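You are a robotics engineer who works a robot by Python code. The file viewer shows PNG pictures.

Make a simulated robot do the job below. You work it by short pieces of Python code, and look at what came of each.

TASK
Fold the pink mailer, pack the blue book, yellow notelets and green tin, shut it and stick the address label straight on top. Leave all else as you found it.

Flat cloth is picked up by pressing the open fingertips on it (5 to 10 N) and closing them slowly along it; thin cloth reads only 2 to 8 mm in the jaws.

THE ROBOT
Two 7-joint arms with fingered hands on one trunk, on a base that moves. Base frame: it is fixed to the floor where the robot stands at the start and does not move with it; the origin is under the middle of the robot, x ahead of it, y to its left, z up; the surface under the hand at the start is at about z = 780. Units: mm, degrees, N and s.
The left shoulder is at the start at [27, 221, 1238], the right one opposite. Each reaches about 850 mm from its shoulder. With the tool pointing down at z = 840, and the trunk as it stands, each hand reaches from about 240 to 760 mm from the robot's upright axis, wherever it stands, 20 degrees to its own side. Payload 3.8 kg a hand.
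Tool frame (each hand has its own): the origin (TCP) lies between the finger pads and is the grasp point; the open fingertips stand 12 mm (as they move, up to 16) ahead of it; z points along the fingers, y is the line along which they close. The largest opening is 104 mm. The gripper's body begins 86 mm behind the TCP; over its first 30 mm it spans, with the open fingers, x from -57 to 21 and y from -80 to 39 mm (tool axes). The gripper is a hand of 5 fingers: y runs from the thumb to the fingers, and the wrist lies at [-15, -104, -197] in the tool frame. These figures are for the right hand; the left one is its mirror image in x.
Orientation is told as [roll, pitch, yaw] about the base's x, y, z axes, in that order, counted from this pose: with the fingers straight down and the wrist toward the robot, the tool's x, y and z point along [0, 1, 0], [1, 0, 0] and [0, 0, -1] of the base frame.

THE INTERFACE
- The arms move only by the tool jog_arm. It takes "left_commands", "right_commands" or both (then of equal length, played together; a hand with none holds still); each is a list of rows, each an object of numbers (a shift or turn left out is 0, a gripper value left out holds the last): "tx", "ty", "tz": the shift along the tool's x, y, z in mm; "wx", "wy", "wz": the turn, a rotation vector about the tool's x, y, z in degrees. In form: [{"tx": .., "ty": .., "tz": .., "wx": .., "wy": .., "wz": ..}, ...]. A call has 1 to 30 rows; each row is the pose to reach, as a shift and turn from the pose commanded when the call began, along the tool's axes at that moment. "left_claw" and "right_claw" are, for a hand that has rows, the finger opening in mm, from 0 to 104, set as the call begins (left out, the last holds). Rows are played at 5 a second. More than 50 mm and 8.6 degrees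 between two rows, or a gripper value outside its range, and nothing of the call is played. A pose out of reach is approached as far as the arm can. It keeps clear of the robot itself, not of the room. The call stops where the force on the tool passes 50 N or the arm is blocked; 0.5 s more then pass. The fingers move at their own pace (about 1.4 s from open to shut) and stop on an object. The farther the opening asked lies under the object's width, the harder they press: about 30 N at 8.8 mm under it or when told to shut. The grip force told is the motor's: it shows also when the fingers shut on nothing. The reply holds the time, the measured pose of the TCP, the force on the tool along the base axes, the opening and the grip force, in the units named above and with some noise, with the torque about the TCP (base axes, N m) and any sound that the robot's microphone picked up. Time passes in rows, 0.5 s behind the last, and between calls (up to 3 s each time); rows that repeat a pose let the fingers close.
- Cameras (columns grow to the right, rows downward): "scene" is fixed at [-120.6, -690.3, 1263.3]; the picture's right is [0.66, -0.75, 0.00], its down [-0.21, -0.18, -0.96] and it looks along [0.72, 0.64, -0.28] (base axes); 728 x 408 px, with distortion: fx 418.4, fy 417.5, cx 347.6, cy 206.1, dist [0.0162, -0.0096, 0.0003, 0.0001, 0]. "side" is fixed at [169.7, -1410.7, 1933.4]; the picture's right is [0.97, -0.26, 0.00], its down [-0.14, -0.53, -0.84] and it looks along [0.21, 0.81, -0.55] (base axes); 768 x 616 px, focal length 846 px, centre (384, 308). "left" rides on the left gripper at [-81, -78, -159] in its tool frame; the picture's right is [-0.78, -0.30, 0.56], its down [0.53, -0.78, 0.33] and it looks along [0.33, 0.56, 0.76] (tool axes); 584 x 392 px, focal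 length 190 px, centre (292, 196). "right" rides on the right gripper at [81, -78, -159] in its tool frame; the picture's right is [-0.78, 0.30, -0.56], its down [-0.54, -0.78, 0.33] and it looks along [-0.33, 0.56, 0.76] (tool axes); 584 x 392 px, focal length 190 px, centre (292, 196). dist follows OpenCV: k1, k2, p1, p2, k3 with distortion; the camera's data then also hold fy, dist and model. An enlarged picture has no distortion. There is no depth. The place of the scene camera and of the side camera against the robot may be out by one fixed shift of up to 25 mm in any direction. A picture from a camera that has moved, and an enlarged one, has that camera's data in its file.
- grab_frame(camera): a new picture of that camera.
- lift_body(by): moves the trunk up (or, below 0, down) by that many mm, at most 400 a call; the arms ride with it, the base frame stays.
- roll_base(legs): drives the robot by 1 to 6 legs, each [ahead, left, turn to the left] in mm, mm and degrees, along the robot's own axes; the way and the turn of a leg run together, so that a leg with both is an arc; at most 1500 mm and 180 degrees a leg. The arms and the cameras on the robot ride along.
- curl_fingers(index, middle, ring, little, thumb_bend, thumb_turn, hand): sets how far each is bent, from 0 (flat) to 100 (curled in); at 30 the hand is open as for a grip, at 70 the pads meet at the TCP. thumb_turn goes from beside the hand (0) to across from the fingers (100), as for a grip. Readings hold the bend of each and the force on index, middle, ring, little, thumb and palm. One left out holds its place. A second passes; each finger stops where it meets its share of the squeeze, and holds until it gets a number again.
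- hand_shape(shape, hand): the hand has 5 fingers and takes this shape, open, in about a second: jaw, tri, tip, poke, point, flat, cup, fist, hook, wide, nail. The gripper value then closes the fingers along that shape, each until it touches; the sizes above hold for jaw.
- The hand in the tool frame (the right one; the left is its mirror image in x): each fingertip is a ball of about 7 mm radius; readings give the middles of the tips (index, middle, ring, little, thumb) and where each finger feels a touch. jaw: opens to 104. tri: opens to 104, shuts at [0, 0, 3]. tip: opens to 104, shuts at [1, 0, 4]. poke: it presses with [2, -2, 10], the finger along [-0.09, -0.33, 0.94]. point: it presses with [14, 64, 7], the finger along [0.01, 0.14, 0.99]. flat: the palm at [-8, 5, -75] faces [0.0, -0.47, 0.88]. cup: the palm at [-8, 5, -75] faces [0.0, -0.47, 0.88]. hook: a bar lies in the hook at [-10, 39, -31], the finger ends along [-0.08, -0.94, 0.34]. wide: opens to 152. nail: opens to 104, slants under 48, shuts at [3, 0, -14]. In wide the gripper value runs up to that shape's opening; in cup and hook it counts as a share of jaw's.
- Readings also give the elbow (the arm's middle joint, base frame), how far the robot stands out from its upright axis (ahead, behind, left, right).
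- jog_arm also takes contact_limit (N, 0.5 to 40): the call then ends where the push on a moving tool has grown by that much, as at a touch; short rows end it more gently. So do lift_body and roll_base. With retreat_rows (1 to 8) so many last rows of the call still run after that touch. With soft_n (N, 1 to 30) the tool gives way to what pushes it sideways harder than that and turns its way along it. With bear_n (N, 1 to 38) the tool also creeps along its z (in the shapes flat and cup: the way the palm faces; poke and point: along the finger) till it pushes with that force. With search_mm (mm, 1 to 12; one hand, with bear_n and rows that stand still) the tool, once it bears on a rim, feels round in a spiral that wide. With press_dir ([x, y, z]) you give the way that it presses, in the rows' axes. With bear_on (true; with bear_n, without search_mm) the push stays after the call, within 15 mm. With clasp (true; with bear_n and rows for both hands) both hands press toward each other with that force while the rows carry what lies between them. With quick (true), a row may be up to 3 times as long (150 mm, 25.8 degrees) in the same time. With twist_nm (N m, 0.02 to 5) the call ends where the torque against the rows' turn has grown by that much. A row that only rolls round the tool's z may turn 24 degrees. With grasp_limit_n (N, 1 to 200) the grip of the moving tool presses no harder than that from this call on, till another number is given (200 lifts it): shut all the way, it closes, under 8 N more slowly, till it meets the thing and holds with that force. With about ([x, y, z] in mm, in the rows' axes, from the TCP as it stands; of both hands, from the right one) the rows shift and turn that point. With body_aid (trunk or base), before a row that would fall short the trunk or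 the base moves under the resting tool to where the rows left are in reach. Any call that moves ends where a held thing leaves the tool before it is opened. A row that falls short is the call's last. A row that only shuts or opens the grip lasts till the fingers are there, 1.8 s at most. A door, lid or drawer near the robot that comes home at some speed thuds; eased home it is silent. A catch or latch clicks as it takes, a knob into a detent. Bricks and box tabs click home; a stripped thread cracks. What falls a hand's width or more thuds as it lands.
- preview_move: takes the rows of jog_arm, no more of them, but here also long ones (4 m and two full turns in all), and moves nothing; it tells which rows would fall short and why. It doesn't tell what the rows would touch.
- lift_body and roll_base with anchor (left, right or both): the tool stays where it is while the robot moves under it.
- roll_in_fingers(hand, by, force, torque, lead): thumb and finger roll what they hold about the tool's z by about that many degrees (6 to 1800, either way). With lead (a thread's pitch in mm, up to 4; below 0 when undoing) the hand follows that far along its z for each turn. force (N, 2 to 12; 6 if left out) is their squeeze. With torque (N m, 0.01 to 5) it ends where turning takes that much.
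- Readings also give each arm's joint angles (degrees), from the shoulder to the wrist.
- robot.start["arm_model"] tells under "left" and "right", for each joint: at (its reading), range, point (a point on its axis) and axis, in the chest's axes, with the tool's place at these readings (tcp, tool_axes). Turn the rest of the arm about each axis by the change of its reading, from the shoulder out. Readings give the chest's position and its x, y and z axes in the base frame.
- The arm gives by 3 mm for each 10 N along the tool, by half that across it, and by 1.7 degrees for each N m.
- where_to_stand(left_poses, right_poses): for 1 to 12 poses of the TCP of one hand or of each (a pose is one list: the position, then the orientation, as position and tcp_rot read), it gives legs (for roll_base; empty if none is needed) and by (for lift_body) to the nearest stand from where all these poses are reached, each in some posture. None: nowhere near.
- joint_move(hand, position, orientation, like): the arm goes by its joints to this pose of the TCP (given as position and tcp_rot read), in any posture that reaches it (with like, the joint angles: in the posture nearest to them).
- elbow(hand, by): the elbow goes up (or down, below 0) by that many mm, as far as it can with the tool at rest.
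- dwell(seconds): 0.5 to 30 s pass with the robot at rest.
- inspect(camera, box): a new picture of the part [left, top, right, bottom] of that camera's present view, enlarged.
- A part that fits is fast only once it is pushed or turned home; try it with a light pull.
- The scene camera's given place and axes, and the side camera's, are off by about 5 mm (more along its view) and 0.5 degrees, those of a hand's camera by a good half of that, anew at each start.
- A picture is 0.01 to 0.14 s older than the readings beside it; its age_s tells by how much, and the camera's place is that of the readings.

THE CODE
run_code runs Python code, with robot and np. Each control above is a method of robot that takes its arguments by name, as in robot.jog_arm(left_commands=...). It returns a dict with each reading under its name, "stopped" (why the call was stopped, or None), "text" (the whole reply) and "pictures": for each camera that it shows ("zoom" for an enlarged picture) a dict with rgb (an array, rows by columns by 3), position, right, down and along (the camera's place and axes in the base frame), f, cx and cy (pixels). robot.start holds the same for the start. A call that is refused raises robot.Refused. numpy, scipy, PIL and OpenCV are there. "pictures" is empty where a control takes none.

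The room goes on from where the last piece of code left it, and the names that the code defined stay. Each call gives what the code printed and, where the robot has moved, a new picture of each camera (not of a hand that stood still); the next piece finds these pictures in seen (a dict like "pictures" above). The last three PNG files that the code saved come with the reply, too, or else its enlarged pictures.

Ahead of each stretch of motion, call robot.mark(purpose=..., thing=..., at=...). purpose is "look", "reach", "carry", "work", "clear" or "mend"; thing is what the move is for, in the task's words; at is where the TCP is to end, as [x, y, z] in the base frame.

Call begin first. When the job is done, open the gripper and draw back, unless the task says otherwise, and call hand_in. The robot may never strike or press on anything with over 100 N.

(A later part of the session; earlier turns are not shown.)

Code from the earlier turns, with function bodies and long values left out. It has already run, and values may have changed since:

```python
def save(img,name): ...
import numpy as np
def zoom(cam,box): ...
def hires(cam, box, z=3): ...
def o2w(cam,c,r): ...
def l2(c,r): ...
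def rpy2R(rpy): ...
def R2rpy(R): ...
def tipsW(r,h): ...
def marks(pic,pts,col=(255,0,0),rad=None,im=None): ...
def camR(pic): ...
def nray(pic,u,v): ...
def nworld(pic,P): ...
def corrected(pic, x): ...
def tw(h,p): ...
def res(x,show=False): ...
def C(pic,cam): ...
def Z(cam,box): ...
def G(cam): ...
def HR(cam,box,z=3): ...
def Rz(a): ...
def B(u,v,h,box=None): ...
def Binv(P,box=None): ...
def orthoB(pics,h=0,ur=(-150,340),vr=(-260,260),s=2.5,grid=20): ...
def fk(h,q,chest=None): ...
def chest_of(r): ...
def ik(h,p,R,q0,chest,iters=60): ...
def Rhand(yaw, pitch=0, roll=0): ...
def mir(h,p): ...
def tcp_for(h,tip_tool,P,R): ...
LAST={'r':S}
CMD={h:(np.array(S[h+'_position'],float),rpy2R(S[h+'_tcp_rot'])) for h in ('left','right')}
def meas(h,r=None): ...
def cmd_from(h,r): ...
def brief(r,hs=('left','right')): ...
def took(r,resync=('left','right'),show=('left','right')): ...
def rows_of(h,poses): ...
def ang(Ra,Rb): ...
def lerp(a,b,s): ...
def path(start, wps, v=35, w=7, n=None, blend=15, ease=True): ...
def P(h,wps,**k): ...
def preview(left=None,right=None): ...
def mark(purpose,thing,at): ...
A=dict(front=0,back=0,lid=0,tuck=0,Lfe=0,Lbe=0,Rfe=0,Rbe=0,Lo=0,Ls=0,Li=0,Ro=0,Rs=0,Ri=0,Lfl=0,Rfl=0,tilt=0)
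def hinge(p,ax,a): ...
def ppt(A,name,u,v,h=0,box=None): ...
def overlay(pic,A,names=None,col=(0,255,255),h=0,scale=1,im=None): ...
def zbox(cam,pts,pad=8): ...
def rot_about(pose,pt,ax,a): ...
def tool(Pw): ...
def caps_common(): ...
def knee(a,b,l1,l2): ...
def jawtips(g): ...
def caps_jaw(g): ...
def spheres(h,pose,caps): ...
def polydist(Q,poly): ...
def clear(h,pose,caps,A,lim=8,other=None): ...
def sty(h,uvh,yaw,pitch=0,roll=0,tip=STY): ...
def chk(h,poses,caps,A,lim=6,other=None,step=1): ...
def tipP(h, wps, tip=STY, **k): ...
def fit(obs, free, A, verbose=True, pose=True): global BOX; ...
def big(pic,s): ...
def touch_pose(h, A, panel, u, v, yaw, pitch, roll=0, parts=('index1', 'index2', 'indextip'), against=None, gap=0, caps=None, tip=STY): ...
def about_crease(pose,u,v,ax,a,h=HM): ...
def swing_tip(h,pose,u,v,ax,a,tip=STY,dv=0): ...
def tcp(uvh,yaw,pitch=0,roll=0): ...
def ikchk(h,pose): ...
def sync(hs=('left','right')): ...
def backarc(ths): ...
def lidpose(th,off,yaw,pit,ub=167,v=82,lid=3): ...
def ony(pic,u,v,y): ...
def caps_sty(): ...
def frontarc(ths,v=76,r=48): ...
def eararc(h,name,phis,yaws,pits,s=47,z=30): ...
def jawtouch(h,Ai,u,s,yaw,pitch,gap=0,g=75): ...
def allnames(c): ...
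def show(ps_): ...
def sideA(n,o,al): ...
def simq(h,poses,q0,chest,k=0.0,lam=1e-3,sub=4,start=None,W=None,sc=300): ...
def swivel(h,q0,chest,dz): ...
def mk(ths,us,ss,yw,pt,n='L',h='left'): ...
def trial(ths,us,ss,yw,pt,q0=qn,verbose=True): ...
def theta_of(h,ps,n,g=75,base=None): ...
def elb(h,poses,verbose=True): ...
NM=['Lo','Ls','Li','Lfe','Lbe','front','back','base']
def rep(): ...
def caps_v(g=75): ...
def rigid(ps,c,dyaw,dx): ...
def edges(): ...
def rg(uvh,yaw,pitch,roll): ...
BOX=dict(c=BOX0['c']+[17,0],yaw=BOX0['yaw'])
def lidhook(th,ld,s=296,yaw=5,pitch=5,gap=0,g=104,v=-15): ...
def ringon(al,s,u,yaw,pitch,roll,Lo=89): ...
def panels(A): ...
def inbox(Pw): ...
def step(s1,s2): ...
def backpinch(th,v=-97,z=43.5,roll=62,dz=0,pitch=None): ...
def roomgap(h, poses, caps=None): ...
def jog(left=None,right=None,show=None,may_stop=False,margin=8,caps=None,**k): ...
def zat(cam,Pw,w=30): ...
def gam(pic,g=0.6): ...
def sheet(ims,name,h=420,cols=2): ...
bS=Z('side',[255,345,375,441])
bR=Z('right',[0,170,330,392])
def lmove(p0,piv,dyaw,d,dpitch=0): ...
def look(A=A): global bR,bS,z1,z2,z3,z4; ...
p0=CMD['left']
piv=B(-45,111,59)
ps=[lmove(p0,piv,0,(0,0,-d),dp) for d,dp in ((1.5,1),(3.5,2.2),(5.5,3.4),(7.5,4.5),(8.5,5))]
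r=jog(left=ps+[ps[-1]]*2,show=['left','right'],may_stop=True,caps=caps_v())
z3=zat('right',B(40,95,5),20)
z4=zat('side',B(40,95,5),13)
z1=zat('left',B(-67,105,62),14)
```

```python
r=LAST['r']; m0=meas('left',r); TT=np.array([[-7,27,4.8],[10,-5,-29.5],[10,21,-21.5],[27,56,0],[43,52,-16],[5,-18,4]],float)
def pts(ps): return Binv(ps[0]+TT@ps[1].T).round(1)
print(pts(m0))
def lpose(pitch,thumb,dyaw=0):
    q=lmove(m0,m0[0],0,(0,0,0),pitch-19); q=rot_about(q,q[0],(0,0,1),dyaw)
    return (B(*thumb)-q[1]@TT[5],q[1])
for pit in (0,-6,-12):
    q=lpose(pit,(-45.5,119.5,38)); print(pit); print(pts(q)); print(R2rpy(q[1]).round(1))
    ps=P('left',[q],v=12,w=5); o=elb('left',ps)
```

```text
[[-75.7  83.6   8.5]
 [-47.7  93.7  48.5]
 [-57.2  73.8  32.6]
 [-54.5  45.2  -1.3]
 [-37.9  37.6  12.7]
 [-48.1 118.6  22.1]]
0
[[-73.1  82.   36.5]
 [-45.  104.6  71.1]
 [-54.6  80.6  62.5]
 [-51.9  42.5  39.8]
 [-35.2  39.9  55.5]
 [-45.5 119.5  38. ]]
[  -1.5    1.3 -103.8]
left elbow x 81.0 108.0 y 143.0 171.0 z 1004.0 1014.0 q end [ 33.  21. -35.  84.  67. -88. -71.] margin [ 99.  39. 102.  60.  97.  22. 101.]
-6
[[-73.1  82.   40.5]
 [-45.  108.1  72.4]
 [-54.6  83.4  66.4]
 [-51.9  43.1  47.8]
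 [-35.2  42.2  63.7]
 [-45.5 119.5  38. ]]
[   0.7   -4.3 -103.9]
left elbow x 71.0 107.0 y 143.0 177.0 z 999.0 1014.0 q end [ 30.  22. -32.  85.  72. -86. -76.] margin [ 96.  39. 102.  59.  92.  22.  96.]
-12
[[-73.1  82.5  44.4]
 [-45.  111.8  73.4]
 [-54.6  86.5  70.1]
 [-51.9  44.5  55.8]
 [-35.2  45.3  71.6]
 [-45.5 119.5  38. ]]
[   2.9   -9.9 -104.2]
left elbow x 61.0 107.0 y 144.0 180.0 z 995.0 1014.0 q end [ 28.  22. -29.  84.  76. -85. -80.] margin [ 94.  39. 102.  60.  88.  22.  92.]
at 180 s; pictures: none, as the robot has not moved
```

```python
q0=(p0[0]+Rz(BOX['yaw'])@np.array([-1.0,1.0,2.0]),p0[1])
mark('mend','pink mailer left side wall',q0[0])
r=jog(left=[lerp(CMD['left'],q0,0.5),q0],may_stop=True,caps=caps_v())
r=robot.curl_fingers(hand='left',ring=26,little=26,thumb_bend=50); LAST['r']=r; brief(r)
A.update(Lo=86,Ls=40,Li=105)
look()
```

```text
t 180.3 stopped: None
  left p [326.8, -74.1, 806.7] uvh [-59.7 102.9  23.1] rot [-8.7, 16.2, -104.5] F [-2.7, 0.0, 1.0] gap 33.7 grip 14.3 ff [3.9, 0.1, 6.9, 4.8, 12.5, 0.0] q [39, 16, -44, 78, 57, -94, -62]
  | left joints allow a turn about the tool's z of: [70.0, -160.0]
  | stops so far: 2
t 181.6 stopped: None
  left p [326.8, -73.6, 807.2] uvh [-59.6 103.4  23.6] rot [-9.0, 16.3, -104.2] F [-1.8, 0.4, 3.2] gap 53.3 grip 2.9 ff [1.4, 1.6, 3.4, 0.1, 0.0, 0.0] q [39, 16, -44, 78, 57, -94, -62]
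  right p [482.7, -251.7, 825.1] uvh [ 71.6 -93.6  41.5] rot [56.3, 0.8, 8.9] F [3.3, -1.1, 8.0] gap 0.1 grip 24.0 ff [18.2, 2.5, 2.7, 0.0, 20.5, 0.1] q [40, 31, -47, 55, 118, -41, -17]
  | stops so far: 2
bend [53.0, 100.0, 41.0, 51.0, 46.0, 100.0] meanF [-1.34, -0.3, 1.32] [3.05, -1.23, 8.66]
[[-75.9  82.7  12.4]
 [-46.3  88.   78.4]
 [-47.7  52.8   8. ]
 [-32.9  54.2  19. ]
 [-37.8 136.6  30.5]]
touch [[-71.3, 60.7, 60.3], [-46.5, 98.5, 55.8], [-44.6, 51.7, 0.0], None, None]
at 182 s; pictures: scene, left, side, s.png, r.png, a.png
```

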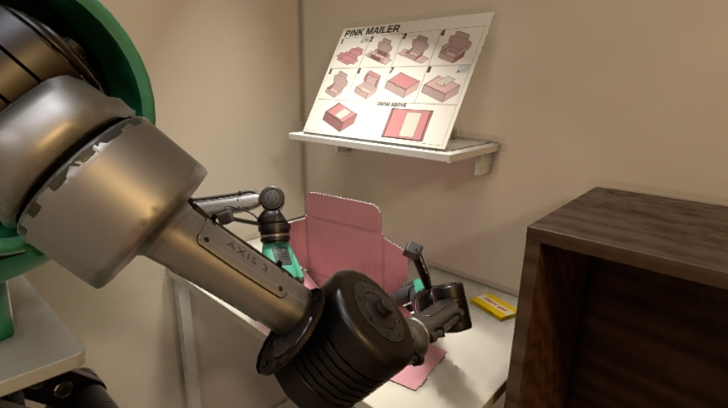

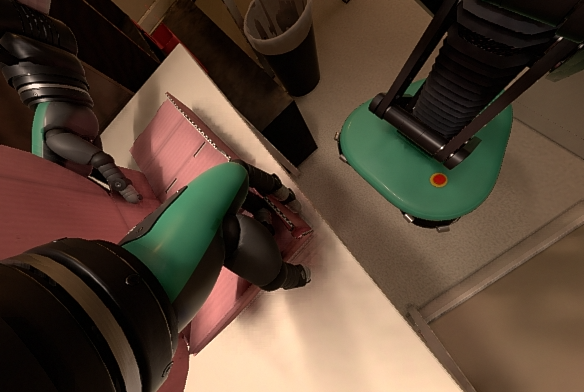

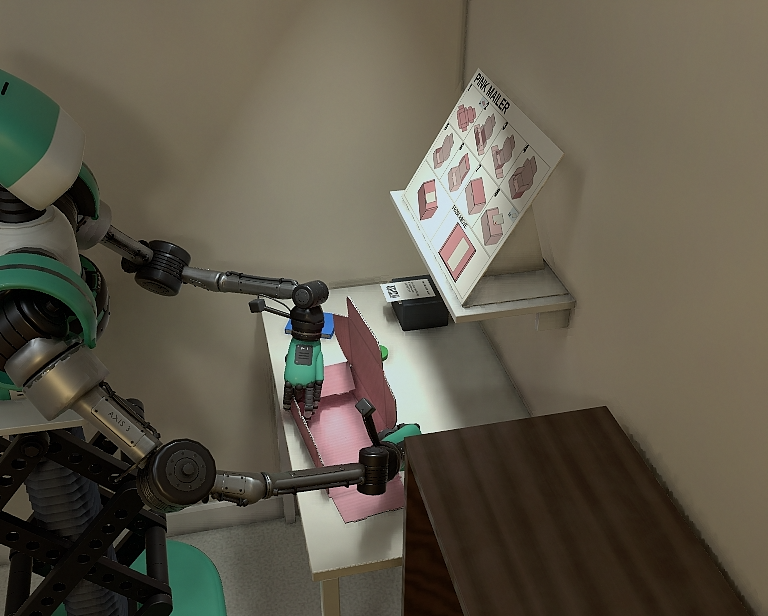

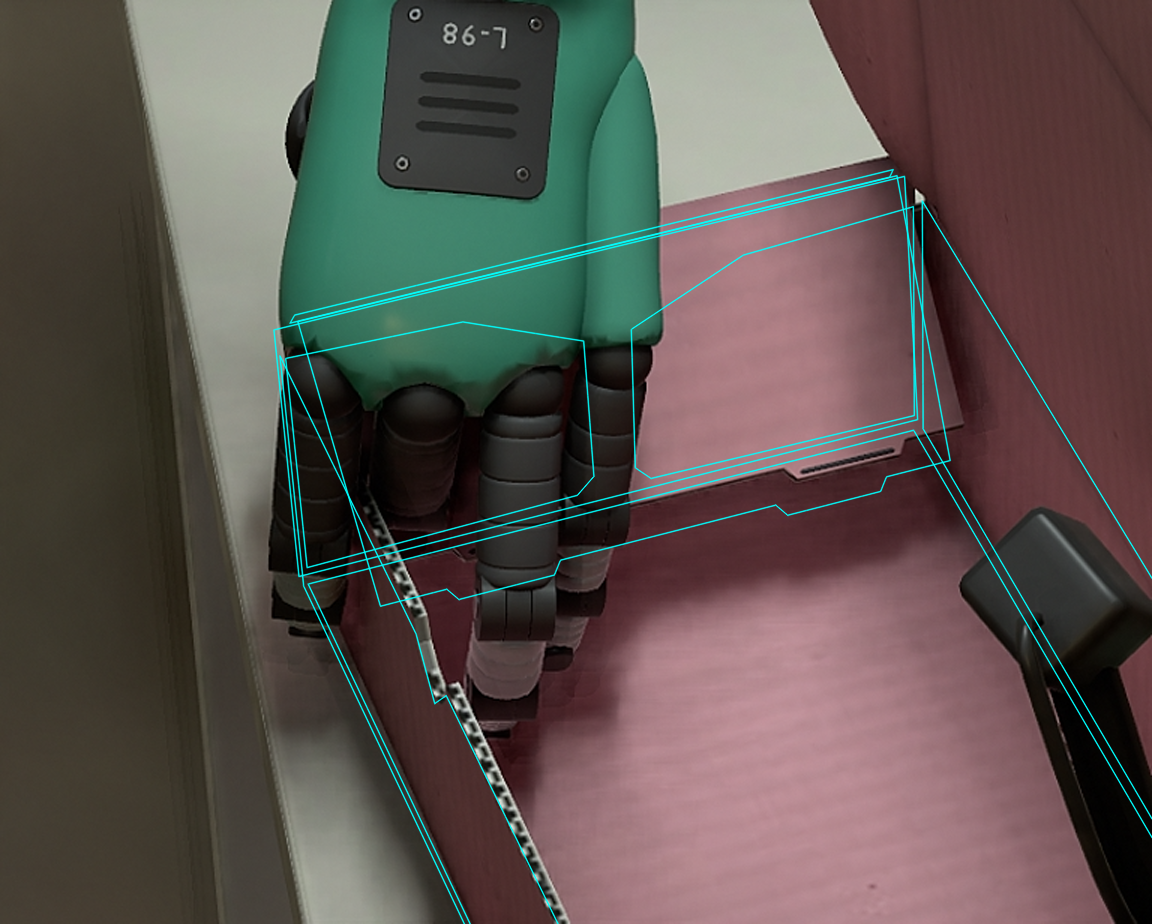

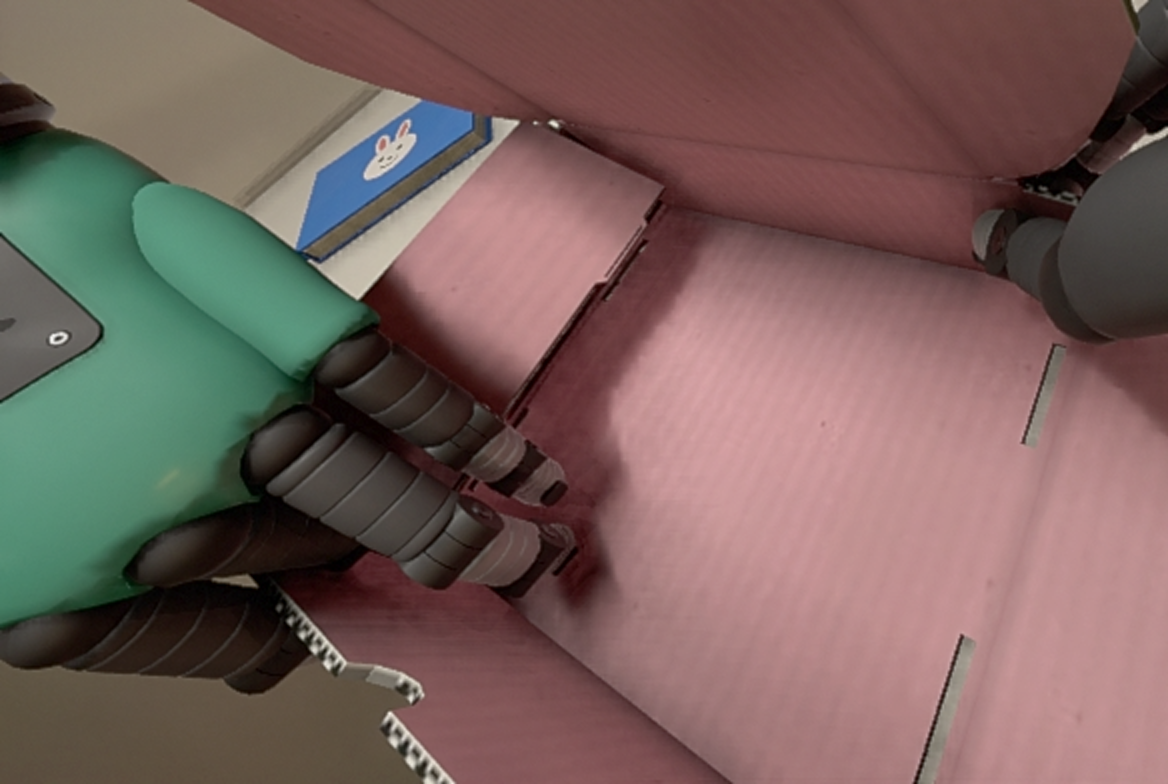

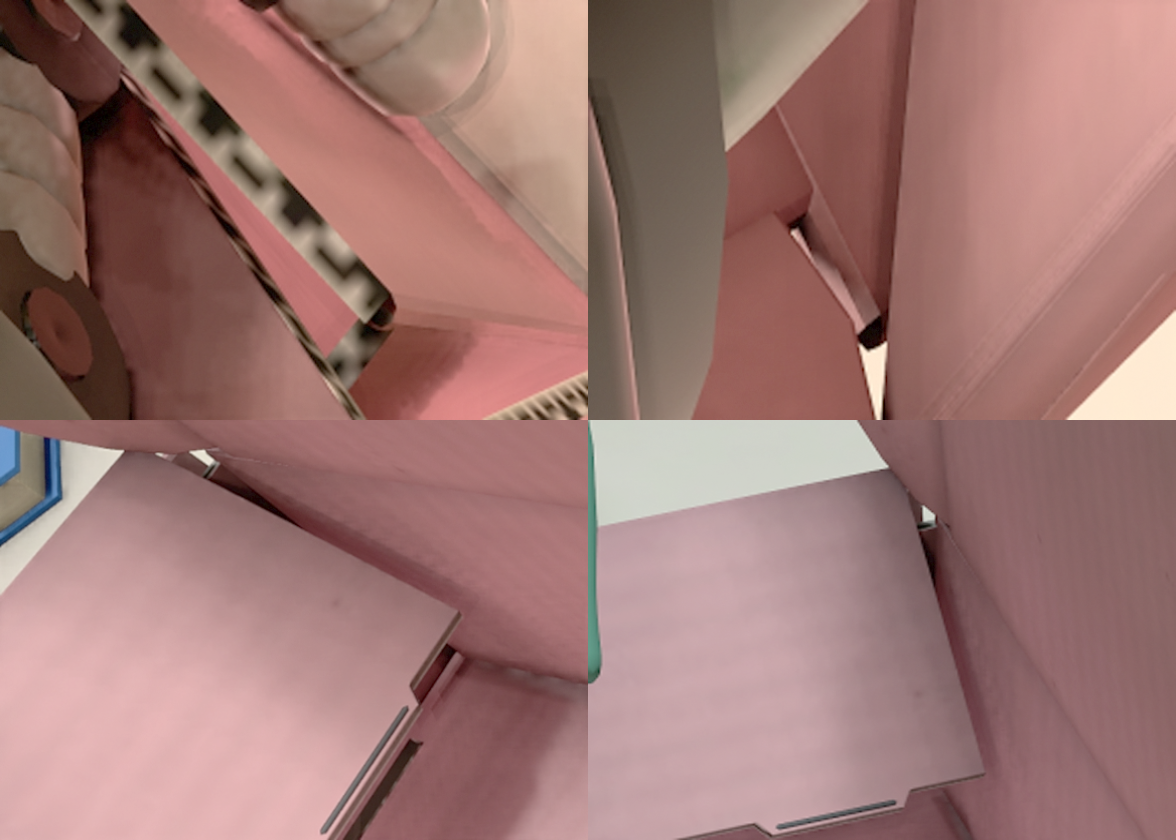

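```python
r=LAST['r']; m0=meas('left',r); CMD['left']=m0
DIP=np.array([10,-1.5,-35.8]); IT=np.array([-7,27,4.8])
def lp2(pitch,v,h,ui,dyaw=0):
    q=lmove(m0,m0[0],0,(0,0,0),pitch-16.3); q=rot_about(q,q[0],(0,0,1),dyaw); R=q[1]
    d=Binv(q[0]+R@DIP); i=Binv(q[0]+R@IT)
    return (q[0]+Rz(BOX['yaw'])@np.array([ui-i[0],v-d[1],h-d[2]]),R)
print(Binv(m0[0]+m0[1]@DIP).round(1),Binv(m0[0]+m0[1]@IT).round(1))
wps=[lp2(12,92,68,-77),lp2(3,100,80,-77),lp2(-8,113,83,-75.3)]
ps=P('left',wps,v=10,w=5,blend=4); print(len(ps)); o=elb('left',ps)
TT=np.array([[-7,27,4.8],[10,-1.5,-28.3],[10,23.7,-22],[27,64,-2],[43,60,-20],[2,-6,2]],float); print(pts(ps[-1]))
mark('mend','pink mailer left side wall',ps[-1][0])
r=jog(left=ps,show=['left','right'],may_stop=True,caps=caps_v())
A.update(Lo=80,Ls=20,Li=100)
look()
```

```text
[-48.2  90.2  56.5] [-76.   83.1  12.5]
7
left elbow x 68.0 106.0 y 148.0 181.0 z 998.0 1014.0 q end [ 29.  23. -30.  85.  74. -87. -76.] margin [ 95.  40. 104.  59.  90.  22.  96.]
[[-75.3  88.5  45.9]
 [-47.9 112.2  75.5]
 [-57.1  88.2  72.1]
 [-56.4  42.7  56.6]
 [-39.3  42.5  74. ]
 [-55.1 116.2  45. ]]
t 183.7 stopped: None
  left p [326.9, -65.4, 830.4] uvh [-58.5 111.5  46.8] rot [-0.2, -6.6, -103.4] F [-0.6, -0.2, -0.1] gap 54.1 grip 0.2 ff [0.6, 0.1, 0.0, 0.1, 0.2, 0.0] q [29, 23, -30, 85, 74, -87, -76]
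  right p [481.6, -251.0, 825.7] uvh [ 70.6 -92.8  42.1] rot [56.3, 0.8, 8.9] F [2.5, -1.3, 8.9] gap 0.1 grip 24.4 ff [17.9, 2.0, 2.7, 0.1, 20.9, 0.1] q [40, 31, -47, 56, 118, -41, -17]
  | left joints allow a turn about the tool's z of: [120.0, -130.0]
  | stops so far: 2
bend [53.0, 100.0, 28.0, 38.0, 44.0, 100.0] meanF None None
[[-75.4  87.5  44.2]
 [-45.1 120.2 103.1]
 [-50.9  41.5  59.2]
 [-34.2  51.4  67.5]
 [-36.6 144.6  39.3]]
touch [[-68.6, 87.3, 44.9], None, None, None, None]
at 184 s; pictures: scene, left, side, s.png, r.png, a.png
```

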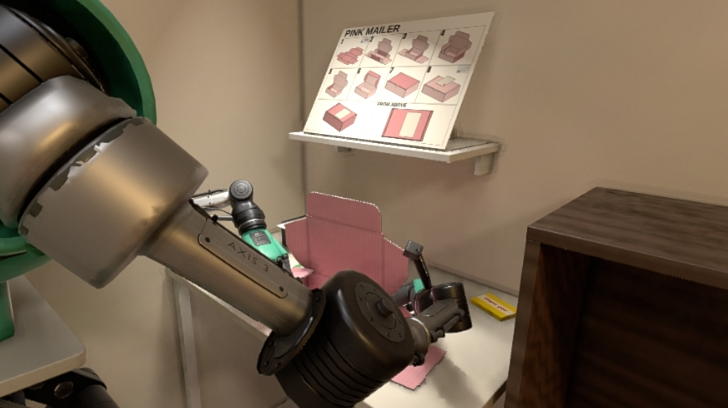

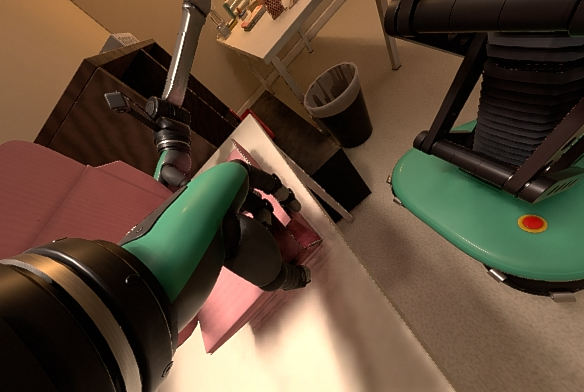

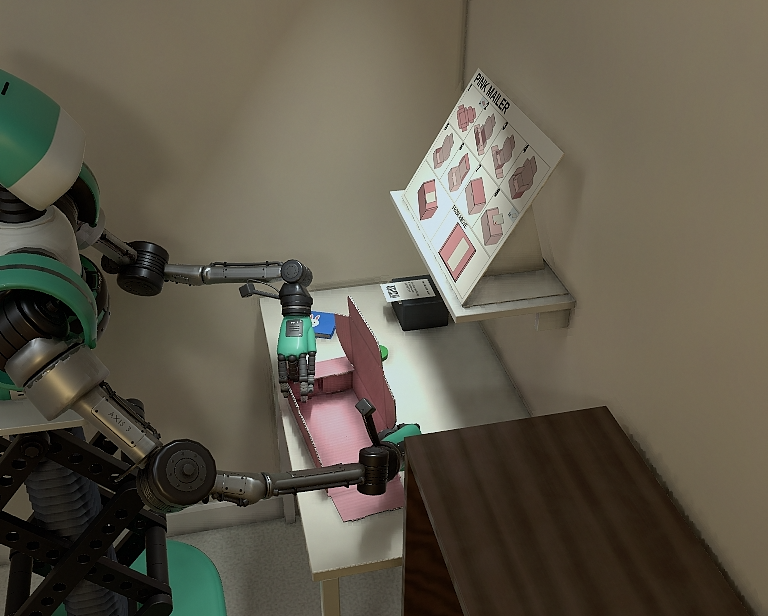

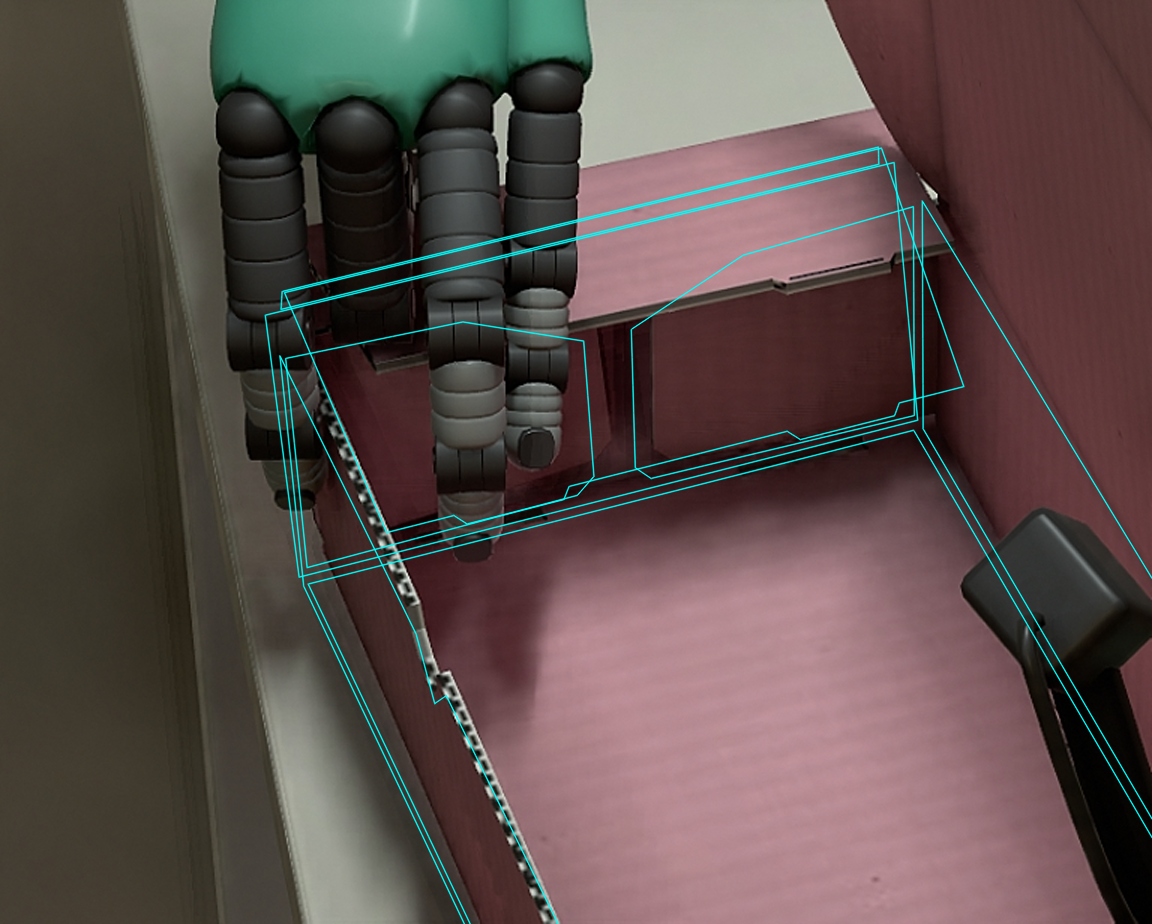

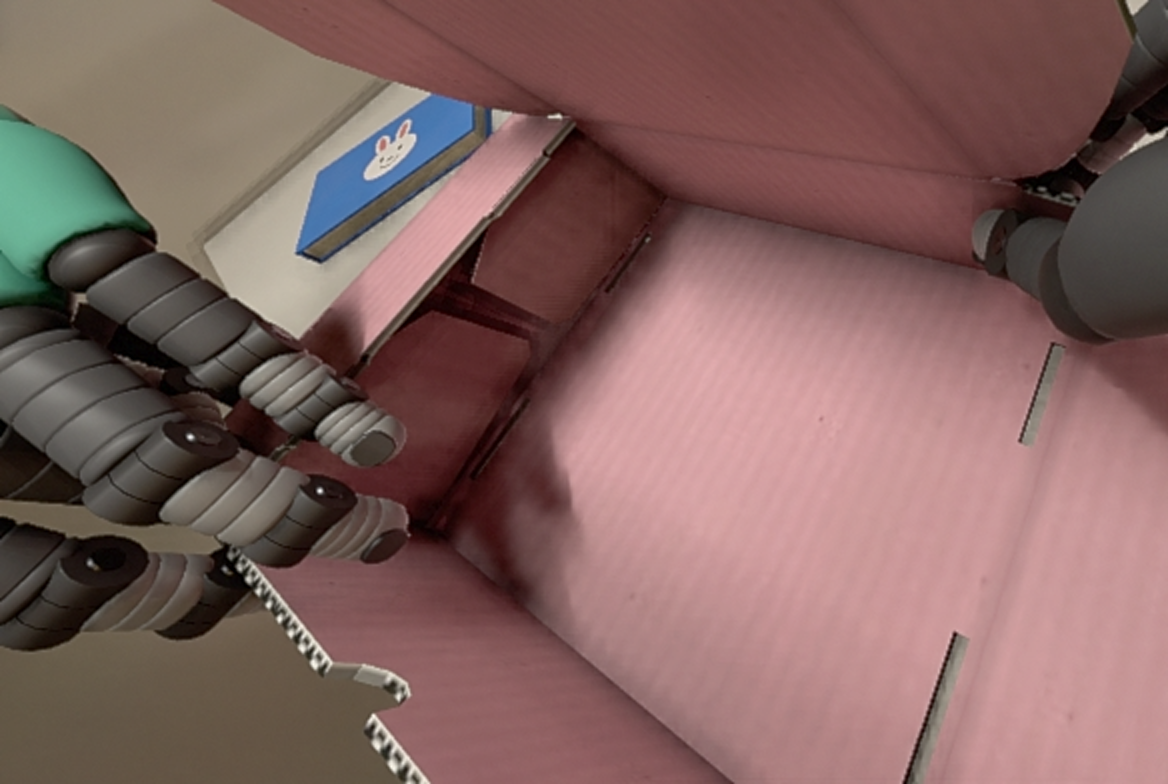

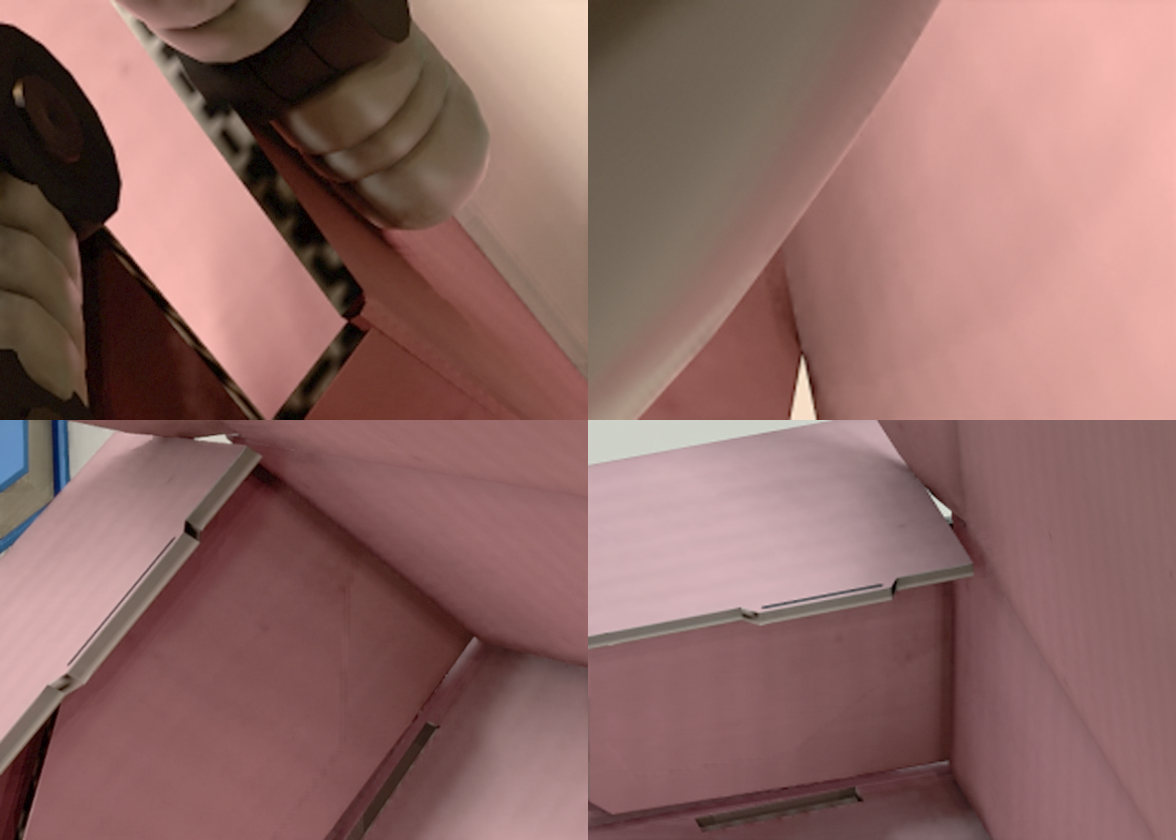

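```python
bS2=Z('side',[275,410,415,535]); save(big(bS2,1.5)['rgb'],'s2.png'); save(big(gam(bS,0.8),1.5)['rgb'],'s.png')
```

```text
at 184 s; pictures: s2.png, s.png
```

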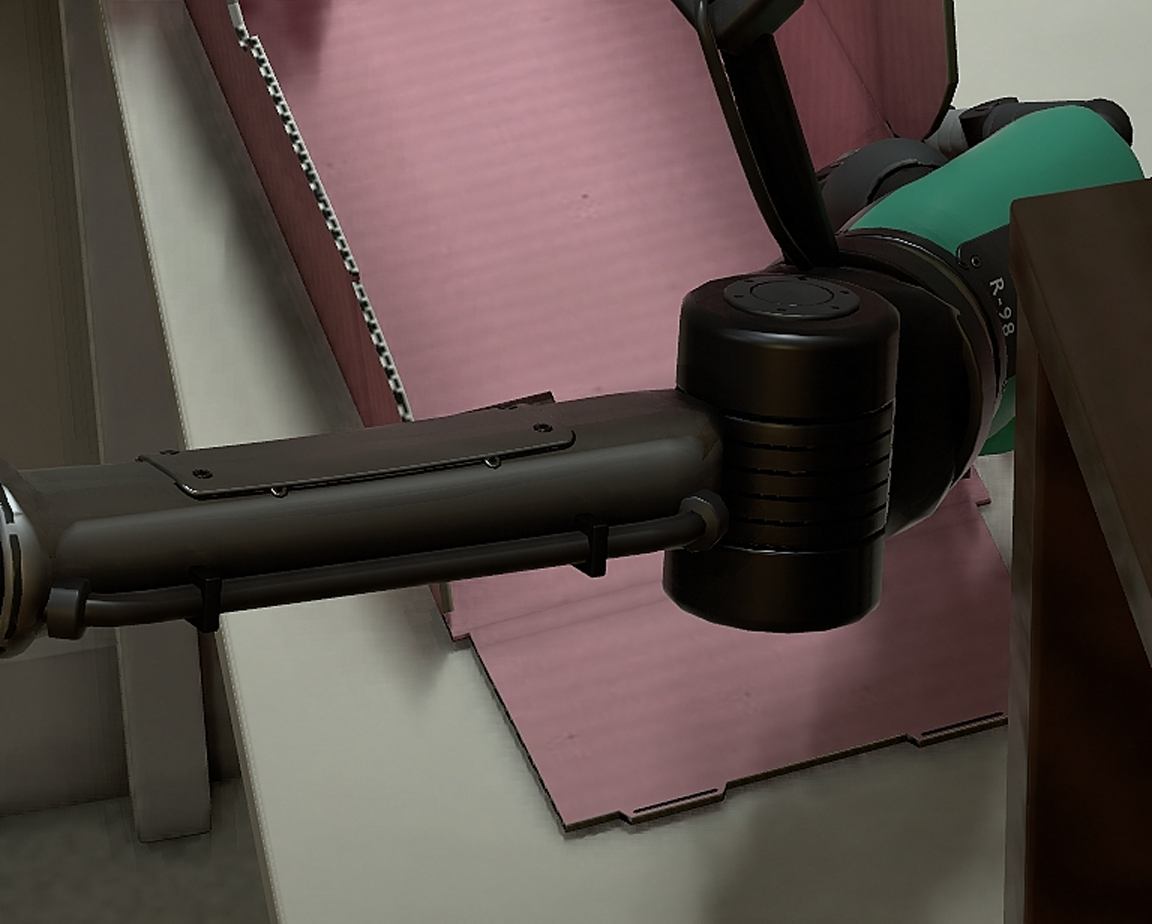

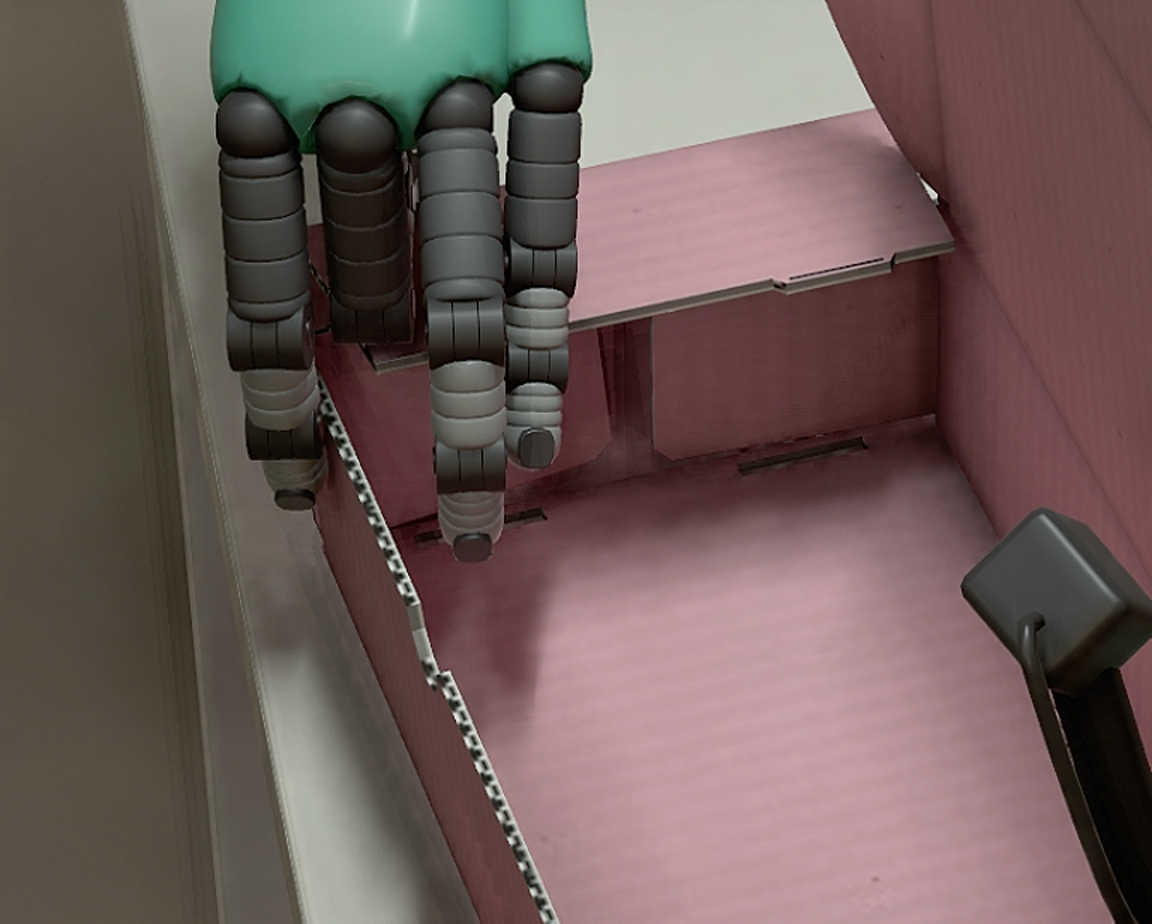

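```python
k=1/1.5; m=0.5
obs=[(bS2,566*k,827*k,'Ri',-63.5,-238.8,0),(bS2,453*k,639*k,'Ro',-70.5,-171.5,0),(bS2,990*k,501*k,'Ro',70.5,-171.5,0),
(bS2,355*k,275*k,'front',-132.3,-105.3,-1.5),
(bR,1041*m,394*m,'base',36.5,-101.5,0),(bR,572*m,120*m,'Li',63.5,238.8,-3),(bR,665*m,198*m,'base',67.5,102.3,0),(bR,1018*m,180*m,'back',131.7,-96.5,0),(bR,628*m,262*m,'base',36.5,101.5,0),
(bS,412*k,604*k,'front',-132.3,10,-1.5),(bS,447*k,676*k,'front',-132.3,-10,-1.5),(bS,953*k,240*k,'Li',63.5,238.8,-3),(bS,378*k,363*k,'Li',-63.5,238.8,-3),(bS,803*k,455*k,'base',36.5,101.5,0),(bS,482*k,526*k,'base',-36.5,101.5,0),(bS,935*k,415*k,'base',67.5,102.3,0),(bS,875*k,110*k,'Li',62,177,-3),(bS,940*k,204*k,'back',129.5,105.3,-1.5)]
A.update(Lo=68,Ls=15,Li=95)
fit(obs,['front','back','Lo','Li','rx','ry'],A)
rep(); print(inbox(tipsW(LAST['r'],'left')).round(1)); print(inbox(tipsW(LAST['r'],'right')).round(1)); edges()
save(overlay(gam(bS,0.8),A,NM,h=-3,scale=1.5),'s.png')
```

```text
c [ 401.6 -163.4] yaw 5.73 {'front': np.float64(85.4), 'back': np.float64(89.0), 'Lo': np.float64(62.6), 'Li': np.float64(94.8), 'rx': np.float64(0.5), 'ry': np.float64(-1.2)} err [1.3 0.1 0.6 0.8 1.6 0.8 2.  8.1 1.4 1.1 1.3 1.2 0.3 0.3 0.7 2.2 3.1 1. ]
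Lfe -127.5 144 [-33.9 103.3  61. ]
Lfe -114 170 [ -7.1 103.4  49.1]
Lbe 127 144 [ 32.5 103.3  56.8]
Lbe 114 169.5 [  6.5 103.4  44.8]
Lo 0 171.5 [  1.2 135.   56.8]
Li 0 177 [  1.2 137.3  60. ]
Li 0 238.8 [ 1.4 75.9 67.7]
[[-81.6 231.2  24.4]
 [-53.5 205.1 -38.7]
 [-56.1 278.   14.6]
 [-39.8 268.7   4.7]
 [-44.6 172.9  21.3]]
[[-81.6  80.9  42.3]
 [-53.5 115.  101.5]
 [-56.1  35.7  58.3]
 [-39.8  46.3  66.9]
 [-44.6 139.   37.7]]
[[  73.7  -88.    47.6]
 [  75.2  -98.5   33.7]
 [  74.4 -109.5   22.8]
 [  74.  -127.8   16.8]
 [  61.7  -92.9   42.8]]
table edge u at v: [(107, -87.7), (0, -101.6), (-107, -115.5), (-210, -128.8)]
at 184 s; pictures: s.png
```

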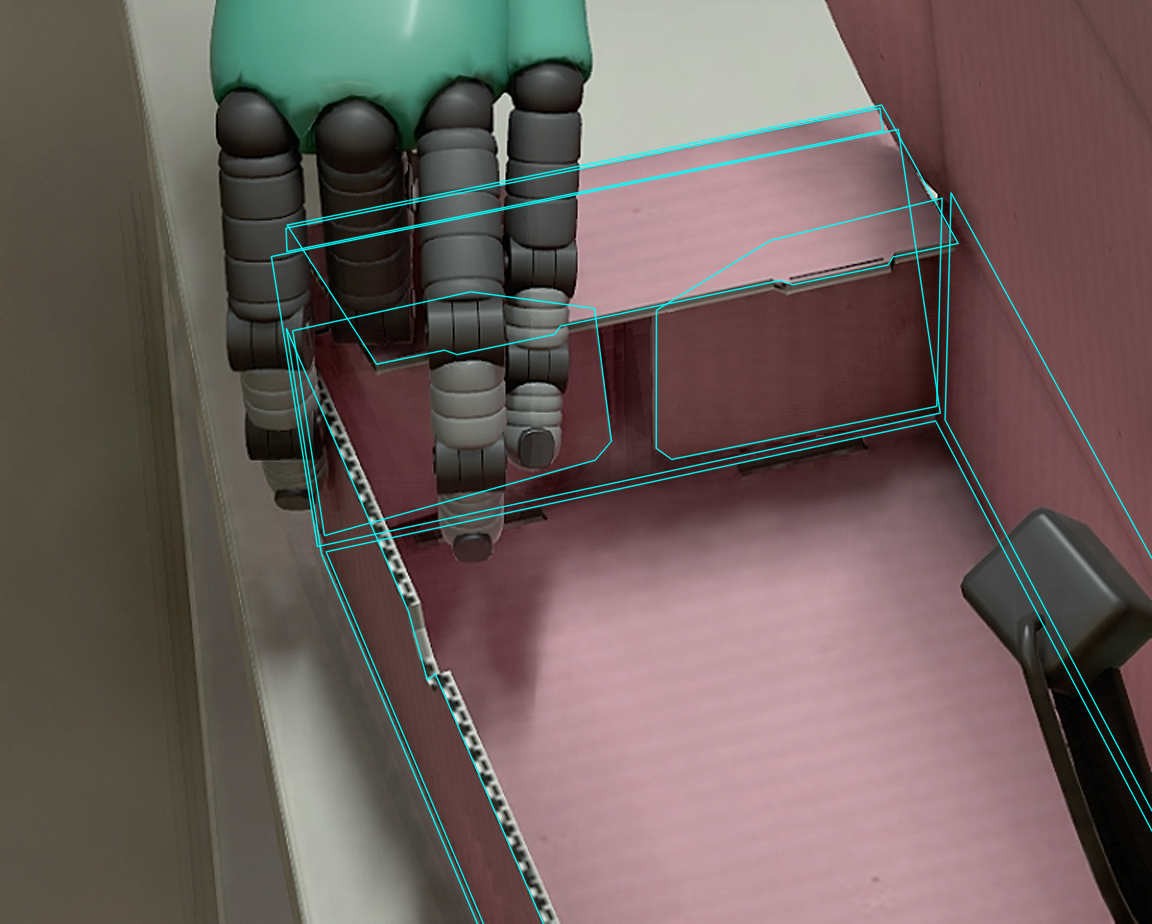

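```python
mark('work','pink mailer left side wall',CMD['left'][0])
r=robot.curl_fingers(hand='left',thumb_bend=82); LAST['r']=r; brief(r,['left'])
r=robot.dwell(seconds=0.6); LAST['r']=r; brief(r)
A.update(Lo=90,Ls=15,Li=95,rx=0,ry=0,front=89)
look()
```

```text
t 185.0 stopped: None
  left p [325.9, -61.9, 828.5] uvh [-65.2 108.5  44.9] rot [-0.3, -6.7, -103.8] F [-4.6, 4.0, 0.3] gap 5.8 grip 4.6 ff [3.9, 0.0, 0.4, 0.1, 5.5, 0.1] q [29, 23, -30, 85, 74, -88, -77]
  | stops so far: 2
t 185.9 stopped: None
  left p [326.2, -62.2, 828.6] uvh [-64.9 108.2  45. ] rot [-0.3, -6.4, -103.6] F [-6.2, 4.7, -0.1] gap 7.4 grip 8.4 ff [7.0, 0.0, 1.2, 0.1, 9.3, 0.0] q [29, 23, -30, 85, 74, -87, -77]
  right p [482.3, -252.8, 822.0] uvh [ 71.4 -97.   38.4] rot [56.1, 0.9, 8.9] F [4.2, -4.3, 3.0] gap 0.1 grip 23.7 ff [16.8, 1.6, 2.8, 2.3, 20.6, 0.0] q [40, 31, -47, 55, 118, -41, -17]
  | stops so far: 2
bend [48.0, 100.0, 28.0, 35.0, 84.0, 100.0] meanF [-2.55, 2.58, 0.39] [2.1, -2.19, 2.84]
[[-84.7  77.7  42.9]
 [-51.7 117.1 101.3]
 [-54.4  38.6  57. ]
 [-38.8  45.6  68.2]
 [-76.2  95.2  55.2]]
touch [[-79.9, 78.8, 43.1], None, [-54.2, 41.0, 51.1], None, [-76.2, 89.5, 54.2]]
at 186 s; pictures: scene, right, left, side, s.png, r.png, a.png
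```

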